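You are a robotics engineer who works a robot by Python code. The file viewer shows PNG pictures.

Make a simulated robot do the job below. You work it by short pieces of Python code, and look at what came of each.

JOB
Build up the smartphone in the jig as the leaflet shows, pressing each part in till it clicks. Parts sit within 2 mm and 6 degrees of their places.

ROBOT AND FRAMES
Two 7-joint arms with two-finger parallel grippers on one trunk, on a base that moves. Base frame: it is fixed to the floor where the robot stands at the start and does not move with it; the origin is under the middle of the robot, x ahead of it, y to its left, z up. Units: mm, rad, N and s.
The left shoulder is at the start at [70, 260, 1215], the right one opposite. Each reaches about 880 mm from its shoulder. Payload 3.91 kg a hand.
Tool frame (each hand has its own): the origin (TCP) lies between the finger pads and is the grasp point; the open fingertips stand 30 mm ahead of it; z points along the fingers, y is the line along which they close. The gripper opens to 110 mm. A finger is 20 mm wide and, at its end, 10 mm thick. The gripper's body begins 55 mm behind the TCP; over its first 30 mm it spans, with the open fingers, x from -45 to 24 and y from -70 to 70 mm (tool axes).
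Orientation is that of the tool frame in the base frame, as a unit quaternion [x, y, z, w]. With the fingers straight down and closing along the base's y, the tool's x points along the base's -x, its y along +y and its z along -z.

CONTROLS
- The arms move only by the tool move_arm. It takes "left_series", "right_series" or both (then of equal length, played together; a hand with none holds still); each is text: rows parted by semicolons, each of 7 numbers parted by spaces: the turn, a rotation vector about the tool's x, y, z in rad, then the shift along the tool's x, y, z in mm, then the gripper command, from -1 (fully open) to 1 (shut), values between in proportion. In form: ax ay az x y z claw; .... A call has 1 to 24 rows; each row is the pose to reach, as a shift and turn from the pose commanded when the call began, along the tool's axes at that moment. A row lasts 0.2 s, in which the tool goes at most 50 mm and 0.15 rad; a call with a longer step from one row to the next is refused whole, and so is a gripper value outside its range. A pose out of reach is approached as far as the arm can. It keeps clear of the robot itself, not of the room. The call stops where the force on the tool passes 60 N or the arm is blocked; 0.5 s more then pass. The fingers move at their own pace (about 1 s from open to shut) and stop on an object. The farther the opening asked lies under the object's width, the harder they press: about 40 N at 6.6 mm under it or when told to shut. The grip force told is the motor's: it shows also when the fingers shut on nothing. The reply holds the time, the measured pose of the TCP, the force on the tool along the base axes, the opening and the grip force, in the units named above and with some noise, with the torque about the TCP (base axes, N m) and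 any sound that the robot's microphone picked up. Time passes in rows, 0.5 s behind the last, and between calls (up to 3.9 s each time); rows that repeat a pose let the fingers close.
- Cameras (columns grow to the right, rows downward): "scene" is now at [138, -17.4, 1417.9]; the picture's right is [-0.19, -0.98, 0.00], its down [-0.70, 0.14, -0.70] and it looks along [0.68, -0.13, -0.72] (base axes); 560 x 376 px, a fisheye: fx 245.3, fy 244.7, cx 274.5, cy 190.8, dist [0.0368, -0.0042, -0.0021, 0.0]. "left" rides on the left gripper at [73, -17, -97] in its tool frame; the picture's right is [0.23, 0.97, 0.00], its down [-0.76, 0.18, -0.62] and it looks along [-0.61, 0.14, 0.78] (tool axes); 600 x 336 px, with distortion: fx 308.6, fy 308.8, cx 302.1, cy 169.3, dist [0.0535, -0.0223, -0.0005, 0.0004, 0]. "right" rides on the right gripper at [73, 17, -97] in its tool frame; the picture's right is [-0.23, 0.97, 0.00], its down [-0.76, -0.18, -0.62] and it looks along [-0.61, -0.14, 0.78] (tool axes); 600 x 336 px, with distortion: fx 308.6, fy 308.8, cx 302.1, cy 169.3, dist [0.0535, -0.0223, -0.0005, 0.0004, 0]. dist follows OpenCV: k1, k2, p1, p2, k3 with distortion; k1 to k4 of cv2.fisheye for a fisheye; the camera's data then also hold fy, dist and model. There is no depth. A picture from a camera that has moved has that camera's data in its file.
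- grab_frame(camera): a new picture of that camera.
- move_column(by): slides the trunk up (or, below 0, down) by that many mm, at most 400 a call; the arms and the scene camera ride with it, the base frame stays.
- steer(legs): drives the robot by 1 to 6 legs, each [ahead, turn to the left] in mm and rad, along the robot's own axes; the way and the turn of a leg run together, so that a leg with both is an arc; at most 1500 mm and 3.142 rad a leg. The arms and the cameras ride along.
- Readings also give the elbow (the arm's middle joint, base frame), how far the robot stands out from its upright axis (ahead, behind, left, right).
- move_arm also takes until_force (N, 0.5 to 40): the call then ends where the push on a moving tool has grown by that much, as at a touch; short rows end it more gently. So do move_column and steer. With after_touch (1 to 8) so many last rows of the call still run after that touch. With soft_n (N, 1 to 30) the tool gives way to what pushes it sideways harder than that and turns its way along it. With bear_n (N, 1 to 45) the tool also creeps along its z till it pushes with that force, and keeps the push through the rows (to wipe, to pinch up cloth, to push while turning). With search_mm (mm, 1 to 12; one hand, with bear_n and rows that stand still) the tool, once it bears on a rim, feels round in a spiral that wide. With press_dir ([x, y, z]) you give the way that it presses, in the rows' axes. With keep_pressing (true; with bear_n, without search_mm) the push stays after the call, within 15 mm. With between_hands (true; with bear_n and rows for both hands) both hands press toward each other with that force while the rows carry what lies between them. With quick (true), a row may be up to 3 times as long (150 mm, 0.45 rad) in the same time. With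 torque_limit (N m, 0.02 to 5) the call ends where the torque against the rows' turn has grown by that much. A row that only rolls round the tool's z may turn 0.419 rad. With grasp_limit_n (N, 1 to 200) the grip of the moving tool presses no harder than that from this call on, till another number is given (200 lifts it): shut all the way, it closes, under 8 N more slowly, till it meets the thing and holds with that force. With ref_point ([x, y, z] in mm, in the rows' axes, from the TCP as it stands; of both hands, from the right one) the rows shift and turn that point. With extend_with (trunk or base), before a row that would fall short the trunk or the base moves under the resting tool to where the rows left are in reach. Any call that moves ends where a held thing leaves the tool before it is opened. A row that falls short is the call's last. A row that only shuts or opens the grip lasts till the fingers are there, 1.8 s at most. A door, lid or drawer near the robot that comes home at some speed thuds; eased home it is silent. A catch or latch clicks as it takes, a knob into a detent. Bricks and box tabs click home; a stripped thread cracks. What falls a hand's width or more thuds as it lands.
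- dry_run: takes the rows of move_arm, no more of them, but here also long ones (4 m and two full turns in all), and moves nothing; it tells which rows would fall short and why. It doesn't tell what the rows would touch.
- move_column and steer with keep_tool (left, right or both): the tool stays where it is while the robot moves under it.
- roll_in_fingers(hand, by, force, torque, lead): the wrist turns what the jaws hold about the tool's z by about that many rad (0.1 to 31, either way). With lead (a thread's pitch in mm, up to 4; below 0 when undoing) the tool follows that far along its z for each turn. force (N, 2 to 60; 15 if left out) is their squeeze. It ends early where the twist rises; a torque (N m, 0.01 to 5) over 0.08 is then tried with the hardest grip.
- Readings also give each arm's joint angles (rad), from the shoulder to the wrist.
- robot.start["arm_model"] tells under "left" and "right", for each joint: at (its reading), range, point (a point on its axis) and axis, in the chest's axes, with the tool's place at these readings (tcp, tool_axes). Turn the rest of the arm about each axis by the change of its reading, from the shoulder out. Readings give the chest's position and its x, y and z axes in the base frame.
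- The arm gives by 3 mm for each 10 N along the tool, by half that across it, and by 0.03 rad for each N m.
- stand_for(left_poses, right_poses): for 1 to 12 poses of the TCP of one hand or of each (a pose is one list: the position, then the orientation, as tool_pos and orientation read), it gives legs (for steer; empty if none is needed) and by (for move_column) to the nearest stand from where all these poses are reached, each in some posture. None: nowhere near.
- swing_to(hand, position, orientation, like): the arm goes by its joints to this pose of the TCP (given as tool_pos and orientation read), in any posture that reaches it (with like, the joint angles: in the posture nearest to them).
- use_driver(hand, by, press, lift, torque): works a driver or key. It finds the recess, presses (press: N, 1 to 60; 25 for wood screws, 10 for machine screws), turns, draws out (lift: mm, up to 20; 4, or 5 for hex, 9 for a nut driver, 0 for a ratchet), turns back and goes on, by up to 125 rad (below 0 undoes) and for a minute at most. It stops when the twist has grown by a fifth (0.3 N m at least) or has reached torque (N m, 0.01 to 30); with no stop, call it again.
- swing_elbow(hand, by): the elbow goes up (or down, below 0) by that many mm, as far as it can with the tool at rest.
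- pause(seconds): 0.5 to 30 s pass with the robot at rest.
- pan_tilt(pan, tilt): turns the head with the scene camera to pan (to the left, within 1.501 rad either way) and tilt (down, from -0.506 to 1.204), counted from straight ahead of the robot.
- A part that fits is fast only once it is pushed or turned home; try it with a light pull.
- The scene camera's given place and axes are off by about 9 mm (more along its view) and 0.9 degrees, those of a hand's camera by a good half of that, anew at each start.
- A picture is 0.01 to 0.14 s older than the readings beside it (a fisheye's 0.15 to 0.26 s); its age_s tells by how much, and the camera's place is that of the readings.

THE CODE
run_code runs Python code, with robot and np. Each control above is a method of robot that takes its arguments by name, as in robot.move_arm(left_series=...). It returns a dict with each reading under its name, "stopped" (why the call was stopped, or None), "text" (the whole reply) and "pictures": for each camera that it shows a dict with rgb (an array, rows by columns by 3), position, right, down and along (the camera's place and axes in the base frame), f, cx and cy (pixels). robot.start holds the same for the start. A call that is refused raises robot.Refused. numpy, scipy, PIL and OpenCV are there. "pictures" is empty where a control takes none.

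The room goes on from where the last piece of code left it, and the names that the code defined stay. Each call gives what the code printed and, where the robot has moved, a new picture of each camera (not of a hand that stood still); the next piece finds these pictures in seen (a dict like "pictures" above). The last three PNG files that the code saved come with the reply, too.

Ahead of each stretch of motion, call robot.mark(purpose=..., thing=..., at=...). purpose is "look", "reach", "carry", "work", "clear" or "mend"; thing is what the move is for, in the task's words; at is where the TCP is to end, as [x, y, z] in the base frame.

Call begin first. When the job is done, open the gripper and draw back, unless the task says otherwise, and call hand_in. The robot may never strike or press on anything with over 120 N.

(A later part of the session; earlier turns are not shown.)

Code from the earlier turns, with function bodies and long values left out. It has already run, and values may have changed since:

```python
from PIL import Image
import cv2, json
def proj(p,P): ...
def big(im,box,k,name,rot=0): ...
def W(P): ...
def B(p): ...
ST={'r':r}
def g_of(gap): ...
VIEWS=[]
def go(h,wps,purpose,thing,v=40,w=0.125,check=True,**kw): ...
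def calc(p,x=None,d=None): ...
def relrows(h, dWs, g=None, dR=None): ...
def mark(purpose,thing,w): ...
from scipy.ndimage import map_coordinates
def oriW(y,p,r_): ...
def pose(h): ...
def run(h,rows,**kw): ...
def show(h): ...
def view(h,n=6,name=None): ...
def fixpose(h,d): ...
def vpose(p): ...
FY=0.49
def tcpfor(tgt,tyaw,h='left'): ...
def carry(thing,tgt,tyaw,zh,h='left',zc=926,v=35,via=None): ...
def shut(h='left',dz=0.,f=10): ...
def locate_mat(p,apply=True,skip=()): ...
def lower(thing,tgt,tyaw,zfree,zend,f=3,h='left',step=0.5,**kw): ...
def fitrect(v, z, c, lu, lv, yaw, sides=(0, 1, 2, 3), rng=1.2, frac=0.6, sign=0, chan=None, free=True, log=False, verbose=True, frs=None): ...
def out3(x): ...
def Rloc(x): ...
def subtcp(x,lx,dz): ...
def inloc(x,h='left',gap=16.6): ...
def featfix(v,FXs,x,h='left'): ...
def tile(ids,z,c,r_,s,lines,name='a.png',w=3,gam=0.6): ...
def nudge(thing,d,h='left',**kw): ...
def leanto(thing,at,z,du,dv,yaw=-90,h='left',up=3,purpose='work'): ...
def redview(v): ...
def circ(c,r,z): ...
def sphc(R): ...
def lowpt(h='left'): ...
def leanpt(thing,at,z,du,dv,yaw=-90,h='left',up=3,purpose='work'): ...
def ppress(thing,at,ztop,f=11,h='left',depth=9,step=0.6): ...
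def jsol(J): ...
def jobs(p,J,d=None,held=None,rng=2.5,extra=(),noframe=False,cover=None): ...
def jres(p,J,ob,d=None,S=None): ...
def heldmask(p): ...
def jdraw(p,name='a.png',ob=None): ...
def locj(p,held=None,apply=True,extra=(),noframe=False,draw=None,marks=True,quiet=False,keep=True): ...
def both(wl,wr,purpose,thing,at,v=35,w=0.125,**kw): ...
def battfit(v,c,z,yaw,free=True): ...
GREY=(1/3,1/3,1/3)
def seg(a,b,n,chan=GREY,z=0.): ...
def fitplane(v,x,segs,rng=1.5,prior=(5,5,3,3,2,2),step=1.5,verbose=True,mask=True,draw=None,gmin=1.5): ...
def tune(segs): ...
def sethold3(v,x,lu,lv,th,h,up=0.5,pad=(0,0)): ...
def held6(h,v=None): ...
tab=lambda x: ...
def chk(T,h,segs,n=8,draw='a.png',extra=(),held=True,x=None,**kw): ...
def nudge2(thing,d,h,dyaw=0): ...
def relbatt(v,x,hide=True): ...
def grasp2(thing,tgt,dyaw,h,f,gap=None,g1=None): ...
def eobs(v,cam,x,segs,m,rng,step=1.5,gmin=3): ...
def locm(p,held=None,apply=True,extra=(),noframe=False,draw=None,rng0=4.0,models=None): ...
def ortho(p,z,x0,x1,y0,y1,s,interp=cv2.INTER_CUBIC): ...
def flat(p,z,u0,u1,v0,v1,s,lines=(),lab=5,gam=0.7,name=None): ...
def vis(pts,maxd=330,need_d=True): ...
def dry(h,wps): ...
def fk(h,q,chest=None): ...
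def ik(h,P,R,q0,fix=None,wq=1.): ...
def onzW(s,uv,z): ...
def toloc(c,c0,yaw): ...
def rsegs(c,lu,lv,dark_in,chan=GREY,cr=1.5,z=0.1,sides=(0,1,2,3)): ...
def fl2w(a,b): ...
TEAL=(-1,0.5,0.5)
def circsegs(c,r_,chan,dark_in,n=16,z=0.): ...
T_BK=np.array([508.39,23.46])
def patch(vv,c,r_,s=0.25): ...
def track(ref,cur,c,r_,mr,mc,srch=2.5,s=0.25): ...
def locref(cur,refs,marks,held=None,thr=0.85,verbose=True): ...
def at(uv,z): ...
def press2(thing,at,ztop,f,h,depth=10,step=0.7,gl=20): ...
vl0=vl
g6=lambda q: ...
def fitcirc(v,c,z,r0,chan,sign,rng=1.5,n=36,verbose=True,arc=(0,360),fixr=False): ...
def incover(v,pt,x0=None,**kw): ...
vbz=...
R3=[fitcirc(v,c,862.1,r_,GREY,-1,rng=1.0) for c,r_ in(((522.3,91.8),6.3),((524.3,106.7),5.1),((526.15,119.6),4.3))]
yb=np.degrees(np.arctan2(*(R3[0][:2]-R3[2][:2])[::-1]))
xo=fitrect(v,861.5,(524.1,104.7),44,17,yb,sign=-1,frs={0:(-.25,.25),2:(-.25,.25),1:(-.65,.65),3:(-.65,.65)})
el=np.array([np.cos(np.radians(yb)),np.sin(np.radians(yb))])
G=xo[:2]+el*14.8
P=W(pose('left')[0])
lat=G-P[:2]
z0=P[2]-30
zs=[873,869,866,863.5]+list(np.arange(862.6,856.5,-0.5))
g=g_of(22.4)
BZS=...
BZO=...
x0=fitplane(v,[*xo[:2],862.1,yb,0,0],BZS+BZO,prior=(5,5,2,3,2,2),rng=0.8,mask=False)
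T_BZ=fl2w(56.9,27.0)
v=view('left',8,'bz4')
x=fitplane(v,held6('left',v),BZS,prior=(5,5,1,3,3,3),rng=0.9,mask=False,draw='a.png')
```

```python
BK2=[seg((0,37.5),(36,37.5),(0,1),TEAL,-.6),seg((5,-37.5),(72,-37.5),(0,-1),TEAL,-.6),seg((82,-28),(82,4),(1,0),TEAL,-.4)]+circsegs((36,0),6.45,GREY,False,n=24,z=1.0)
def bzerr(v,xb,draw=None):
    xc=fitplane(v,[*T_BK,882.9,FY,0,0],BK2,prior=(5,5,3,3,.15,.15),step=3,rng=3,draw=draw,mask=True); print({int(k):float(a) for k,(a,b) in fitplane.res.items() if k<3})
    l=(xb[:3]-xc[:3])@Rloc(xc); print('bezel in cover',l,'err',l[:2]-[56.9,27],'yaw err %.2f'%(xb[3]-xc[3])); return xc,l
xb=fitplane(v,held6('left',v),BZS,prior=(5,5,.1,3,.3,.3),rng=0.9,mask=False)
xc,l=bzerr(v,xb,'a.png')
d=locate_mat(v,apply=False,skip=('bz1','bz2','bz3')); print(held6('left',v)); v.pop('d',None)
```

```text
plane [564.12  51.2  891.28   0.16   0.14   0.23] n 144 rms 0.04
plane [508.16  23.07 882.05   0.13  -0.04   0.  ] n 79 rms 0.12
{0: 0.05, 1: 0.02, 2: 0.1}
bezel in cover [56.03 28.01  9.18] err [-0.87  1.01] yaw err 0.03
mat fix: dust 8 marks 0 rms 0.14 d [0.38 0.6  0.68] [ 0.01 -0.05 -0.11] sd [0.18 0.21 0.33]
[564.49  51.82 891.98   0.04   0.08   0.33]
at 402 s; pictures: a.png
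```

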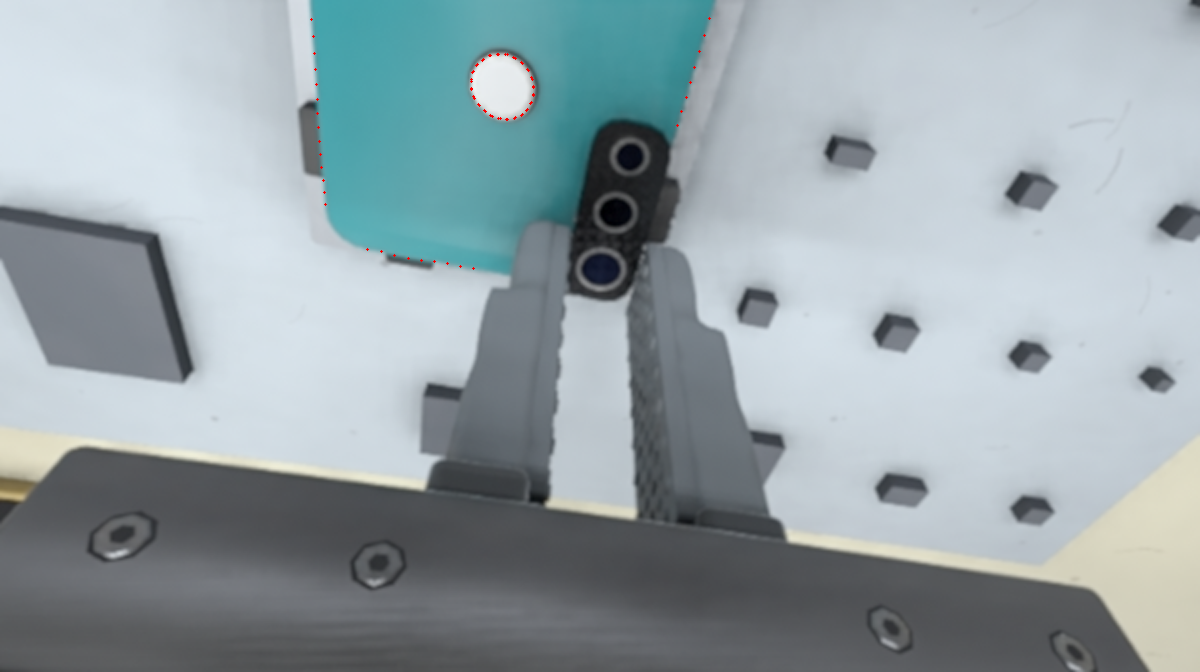

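```python
fixpose('left',d); print(held6('left'))
r=lower('camera bezel',T_BZ+[0.05,0],held6('left')[3],884.6,879.5,f=2.5,h='left')
v=view('left',8,'bz5'); locate_mat(v,skip=('bz1','bz2','bz3')); show('left')
xb=fitplane(v,held6('left',v),BZS,prior=(5,5,.3,3,2,1),rng=0.9,mask=False)
xc,l=bzerr(v,xb,'a.png'); print(ST['left_joint angles'])
```

```text
[564.49  51.82 891.98   0.04   0.08   0.33]
>> heard: snap
left W [579.82  51.02 912.16] ypr [-0.48 -0.12 -0.15] inn [-0.53 -0.1  -0.31] F [0.7, 1.2, 0.3] gap 16.6 gf 6.3 t 404.2 STOP stopped in row 8 (left hand): the force on the tool changed 
mat fix: dust 8 marks 0 rms 0.12 d [ 0.26 -0.15  0.87] [-0.02 -0.07 -0.02] sd [0.15 0.17 0.17]
left W [580.08  50.88 913.03] ypr [-0.51 -0.19 -0.17] inn [-0.53 -0.1  -0.31] F [0.7, 1.2, 0.3] gap 16.6 gf 6.3 t 404.2 STOP stopped in row 8 (left hand): the force on the tool changed 
plane [565.43  50.87 884.97  -0.19  -0.47   0.02] n 144 rms 0.04
plane [508.65  23.78 882.75  -0.15  -0.04  -0.06] n 79 rms 0.11
{0: 0.03, 1: 0.03, 2: 0.07}
bezel in cover [56.71 27.24  2.22] err [-0.19  0.24] yaw err -0.04
[1.669, 0.101, -1.827, 1.55, -1.325, 0.101, 3.011]
at 404 s; pictures: scene, left, a.png
```

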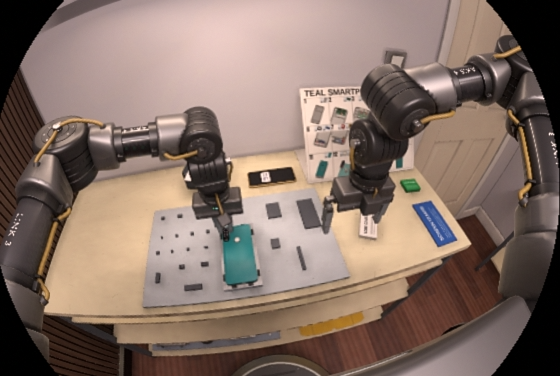

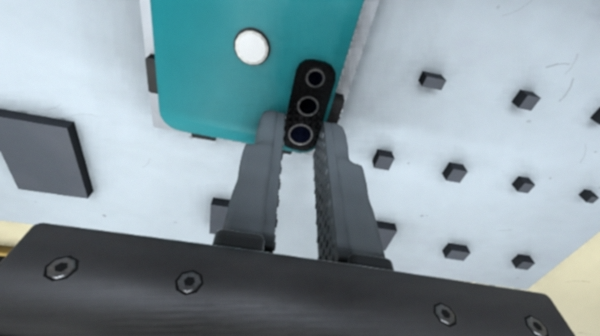

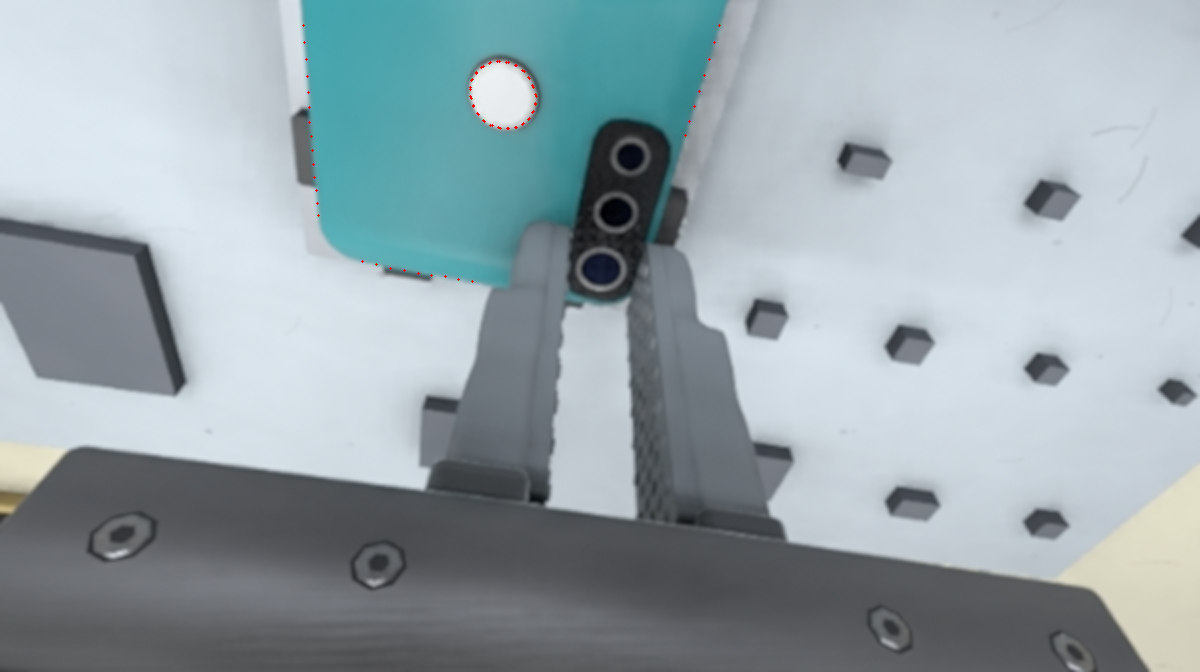

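```python
vb5=v; g=g_of(24)
mark('clear','camera bezel',W(pose('left')[0])+[0,0,9])
r=run('left',relrows('left',[[0,0,0],[0,0,0.2],[0,0,3],[0,0,9]],g=[g]*4)); show('left'); print('heard',r.get('heard'))
v=view('left',10,'bz6'); locate_mat(v,skip=('bz1','bz2','bz3')); show('left')
xb=fitplane(v,xb,BZS,prior=(5,5,3,3,2,1),rng=1.2,mask=False,draw='b.png')
xc,l=bzerr(v,xb,'a.png')
xb5=fitplane(vb5,xb,BZS,prior=(5,5,3,3,2,1),rng=1.2,mask=False); bzerr(vb5,xb5);
```

```text
left W [580.05  50.66 921.93] ypr [-0.52 -0.18 -0.17] inn [-0.14 -0.95 -0.46] F [-0.1, -0.3, 0.7] gap 23.6 gf 0.1 t 405.6 
heard None
mat fix: dust 8 marks 0 rms 0.13 d [0.15 0.01 0.03] [-0.03 -0.05 -0.03] sd [0.17 0.22 0.17]
left W [580.2   50.68 921.96] ypr [-0.55 -0.24 -0.2 ] inn [-0.14 -0.95 -0.46] F [-0.1, -0.3, 0.7] gap 23.6 gf 0.1 t 405.6 
plane [565.35  51.19 884.85  -0.12  -0.51  -0.2 ] n 144 rms 0.04
plane [508.62  24.01 882.55  -0.08  -0.19  -0.03] n 77 rms 0.11
{0: 0.03, 1: 0.02, 2: 0.12}
bezel in cover [56.7  27.26  2.13] err [-0.2   0.26] yaw err -0.04
plane [565.69  50.93 884.45  -0.24  -0.94  -0.05] n 144 rms 0.04
plane [508.65  23.78 882.75  -0.15  -0.04  -0.06] n 79 rms 0.11
{0: 0.03, 1: 0.03, 2: 0.07}
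bezel in cover [56.97 27.3   1.69] err [0.07 0.3 ] yaw err -0.09
at 406 s; pictures: scene, left, b.png, a.png
```

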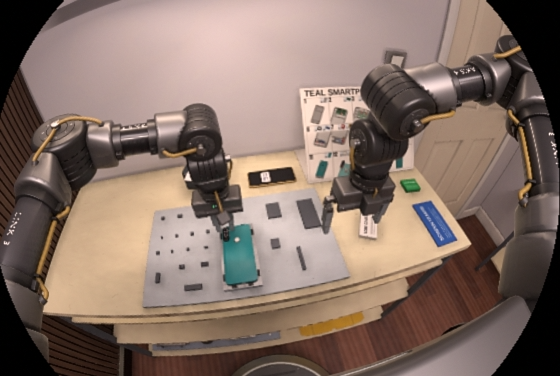

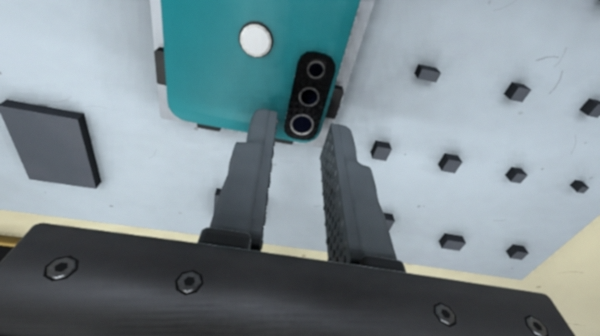

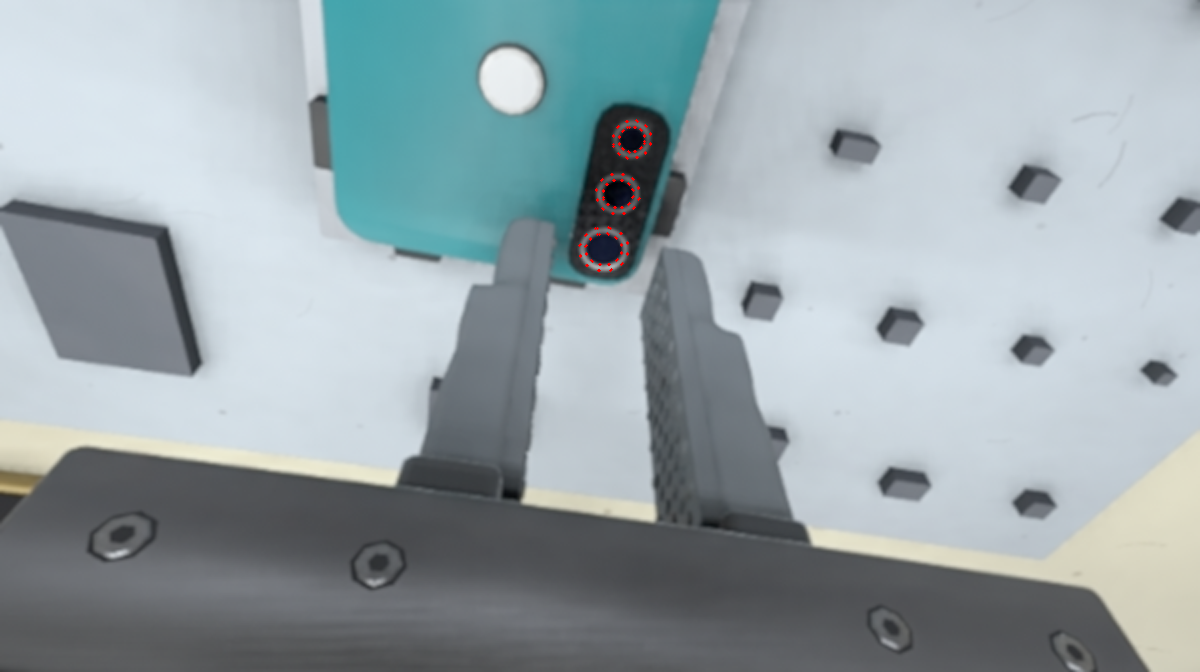

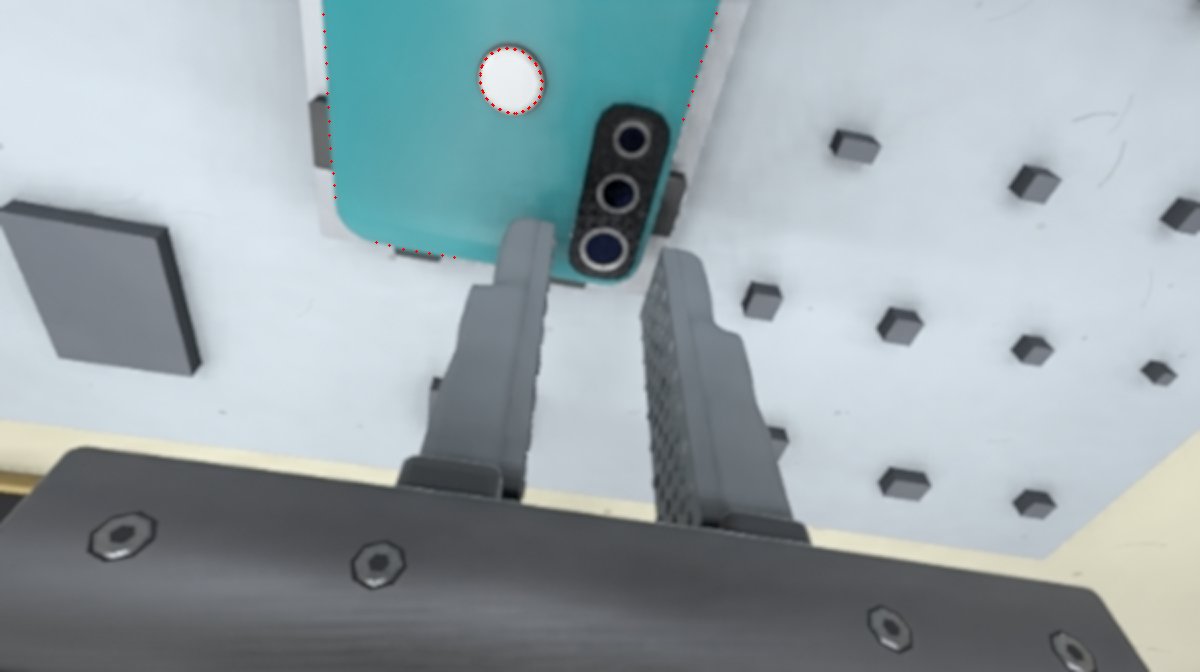

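```python
p=W(pose('left')[0])
r=go('left',[(B([p[0]-3,p[1]+4,940]),None,None),(B([505,160,1000]),oriW(-90,0,0),-1.0)],'clear','smartphone',v=35,grasp_limit_n=200)
print('heard',r.get('heard'))
vf=view('left',12,'final'); locate_mat(vf,skip=('bz1','bz2','bz3'))
Image.fromarray(g6(vf)).resize((1200,672),Image.BICUBIC).save('a.png')
flat(vf,883,415,602,-25,78,5.5,lab=10,name='b.png');
```

```text
left W [ 505.21  159.62 1000.87] ypr [-89.88   0.26  -0.16] inn [ 0.27 -0.49  1.11] F [0.1, -0.7, 0.6] gap 107.6 gf 0.0 t 409.1 
heard None
mat fix: dust 7 marks 0 rms 0.22 d [-0.18 -0.93  0.32] [-0.03  0.09  0.18] sd [0.36 0.28 0.26]
at 409 s; pictures: scene, left, a.png, b.png
```

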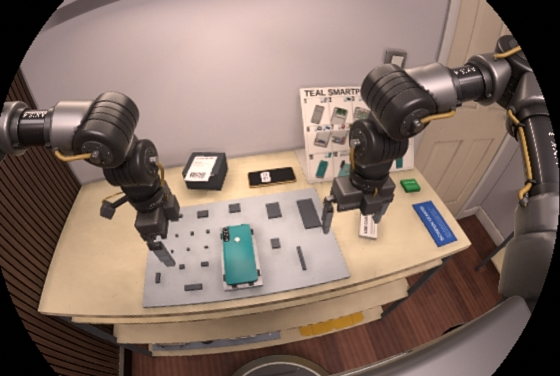

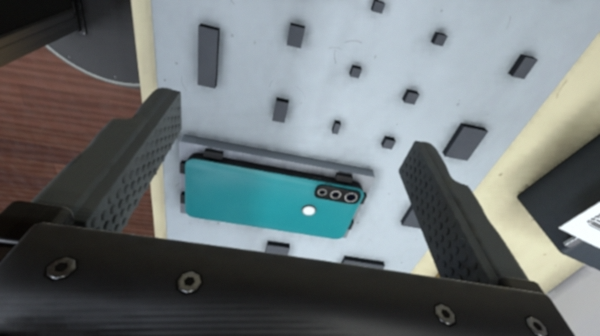

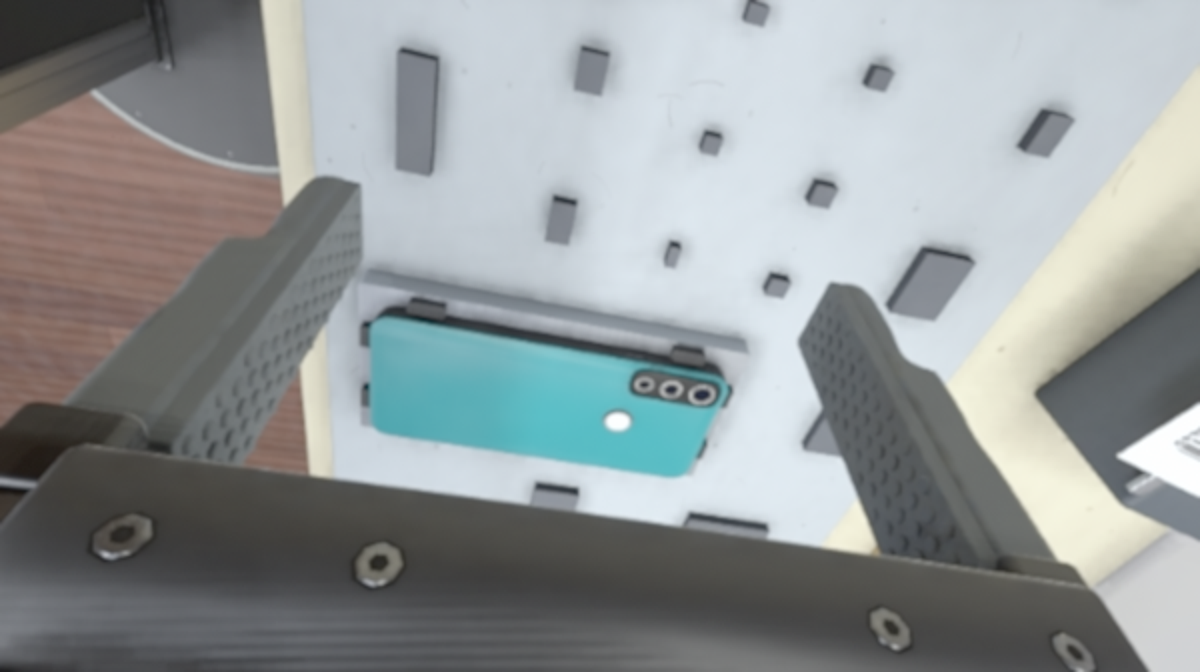

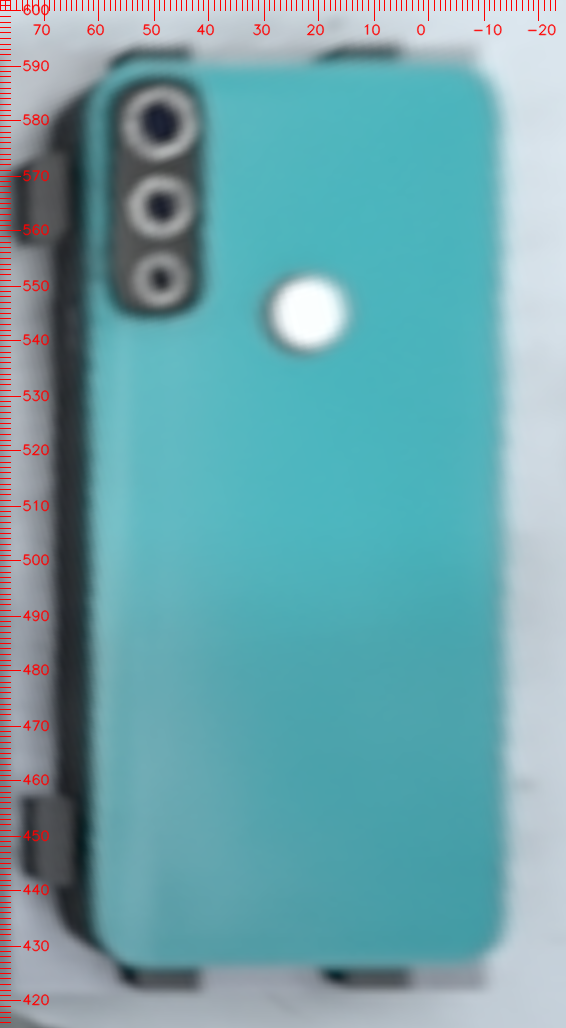

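```python
def wall(vv,a0,a1):
    cam=calc(vv); f=vv['f32'].astype(np.float32); G=cv2.GaussianBlur(f.mean(2),(0,0),.5); T=cv2.GaussianBlur(f@np.array(TEAL,np.float32),(0,0),.5)
    zs=np.arange(866,892,.05); g=[];t=[]
    for a in np.linspace(a0,a1,25):
        uv=proj(cam,np.c_[np.tile(fl2w(a,37.4),(len(zs),1)),zs]); g.append(map_coordinates(G,[uv[:,1],uv[:,0]],order=1)); t.append(map_coordinates(T,[uv[:,1],uv[:,0]],order=1))
    g=np.mean(g,0); t=np.mean(t,0)
    def cen(d):
        j=d.argmax(); w=np.clip(d-.5*d[j],0,None)*(abs(zs-zs[j])<2.5); return (w*zs).sum()/w.sum()
    lo=cen(-np.gradient(g)); hi=cen(np.gradient(t)); return round(hi-lo,2)
obs_seated=[q for q in VIEWS if q['hand']=='left' and abs(W(vpose(q)[0])[1]-165)<2 and abs(W(vpose(q)[0])[0]-523)<2][-1]
print('floating',wall(vl0,-45,-25),wall(vl0,25,45))
print('seated  ',wall(obs_seated,-45,-25),wall(obs_seated,25,45))
print('after disc',wall(vbz,-45,-25))
print('final   ',wall(vf,-45,-25),wall(vf,25,45))
s=np.mean([ (lambda s:(s['pictures']['scene'] if 'pictures' in s else s)['rgb'].astype(float))(robot.grab_frame(camera='scene')) for i in range(6)],0).astype(np.uint8)
big(s,(130,90,470,320),3,'a.png')
print(ST['left_finger_gap'],ST['right_finger_gap'],ST['left_wrist_force'],ST['right_wrist_force'])
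```

```text
floating 10.17 10.57
seated   9.32 9.5
after disc 9.3
final    8.98 9.12
107.6 109.9 [0.1, -0.7, 0.6] [-0.5, -0.3, -0.2]
at 409 s; pictures: a.png
```

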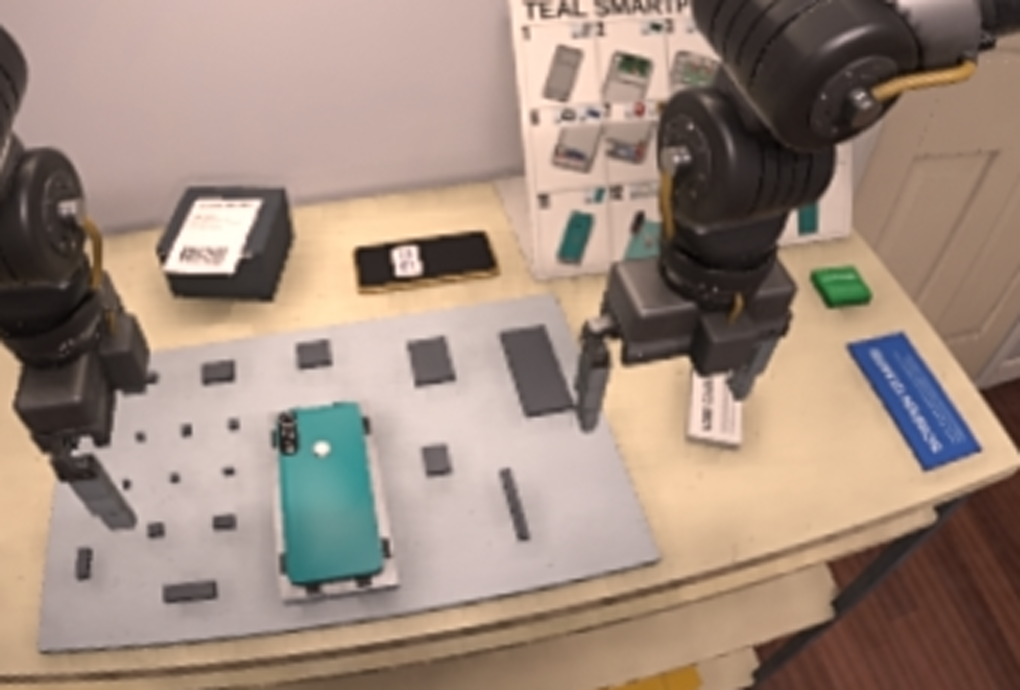

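Request:
hand_in()

```text
Handed in.
```

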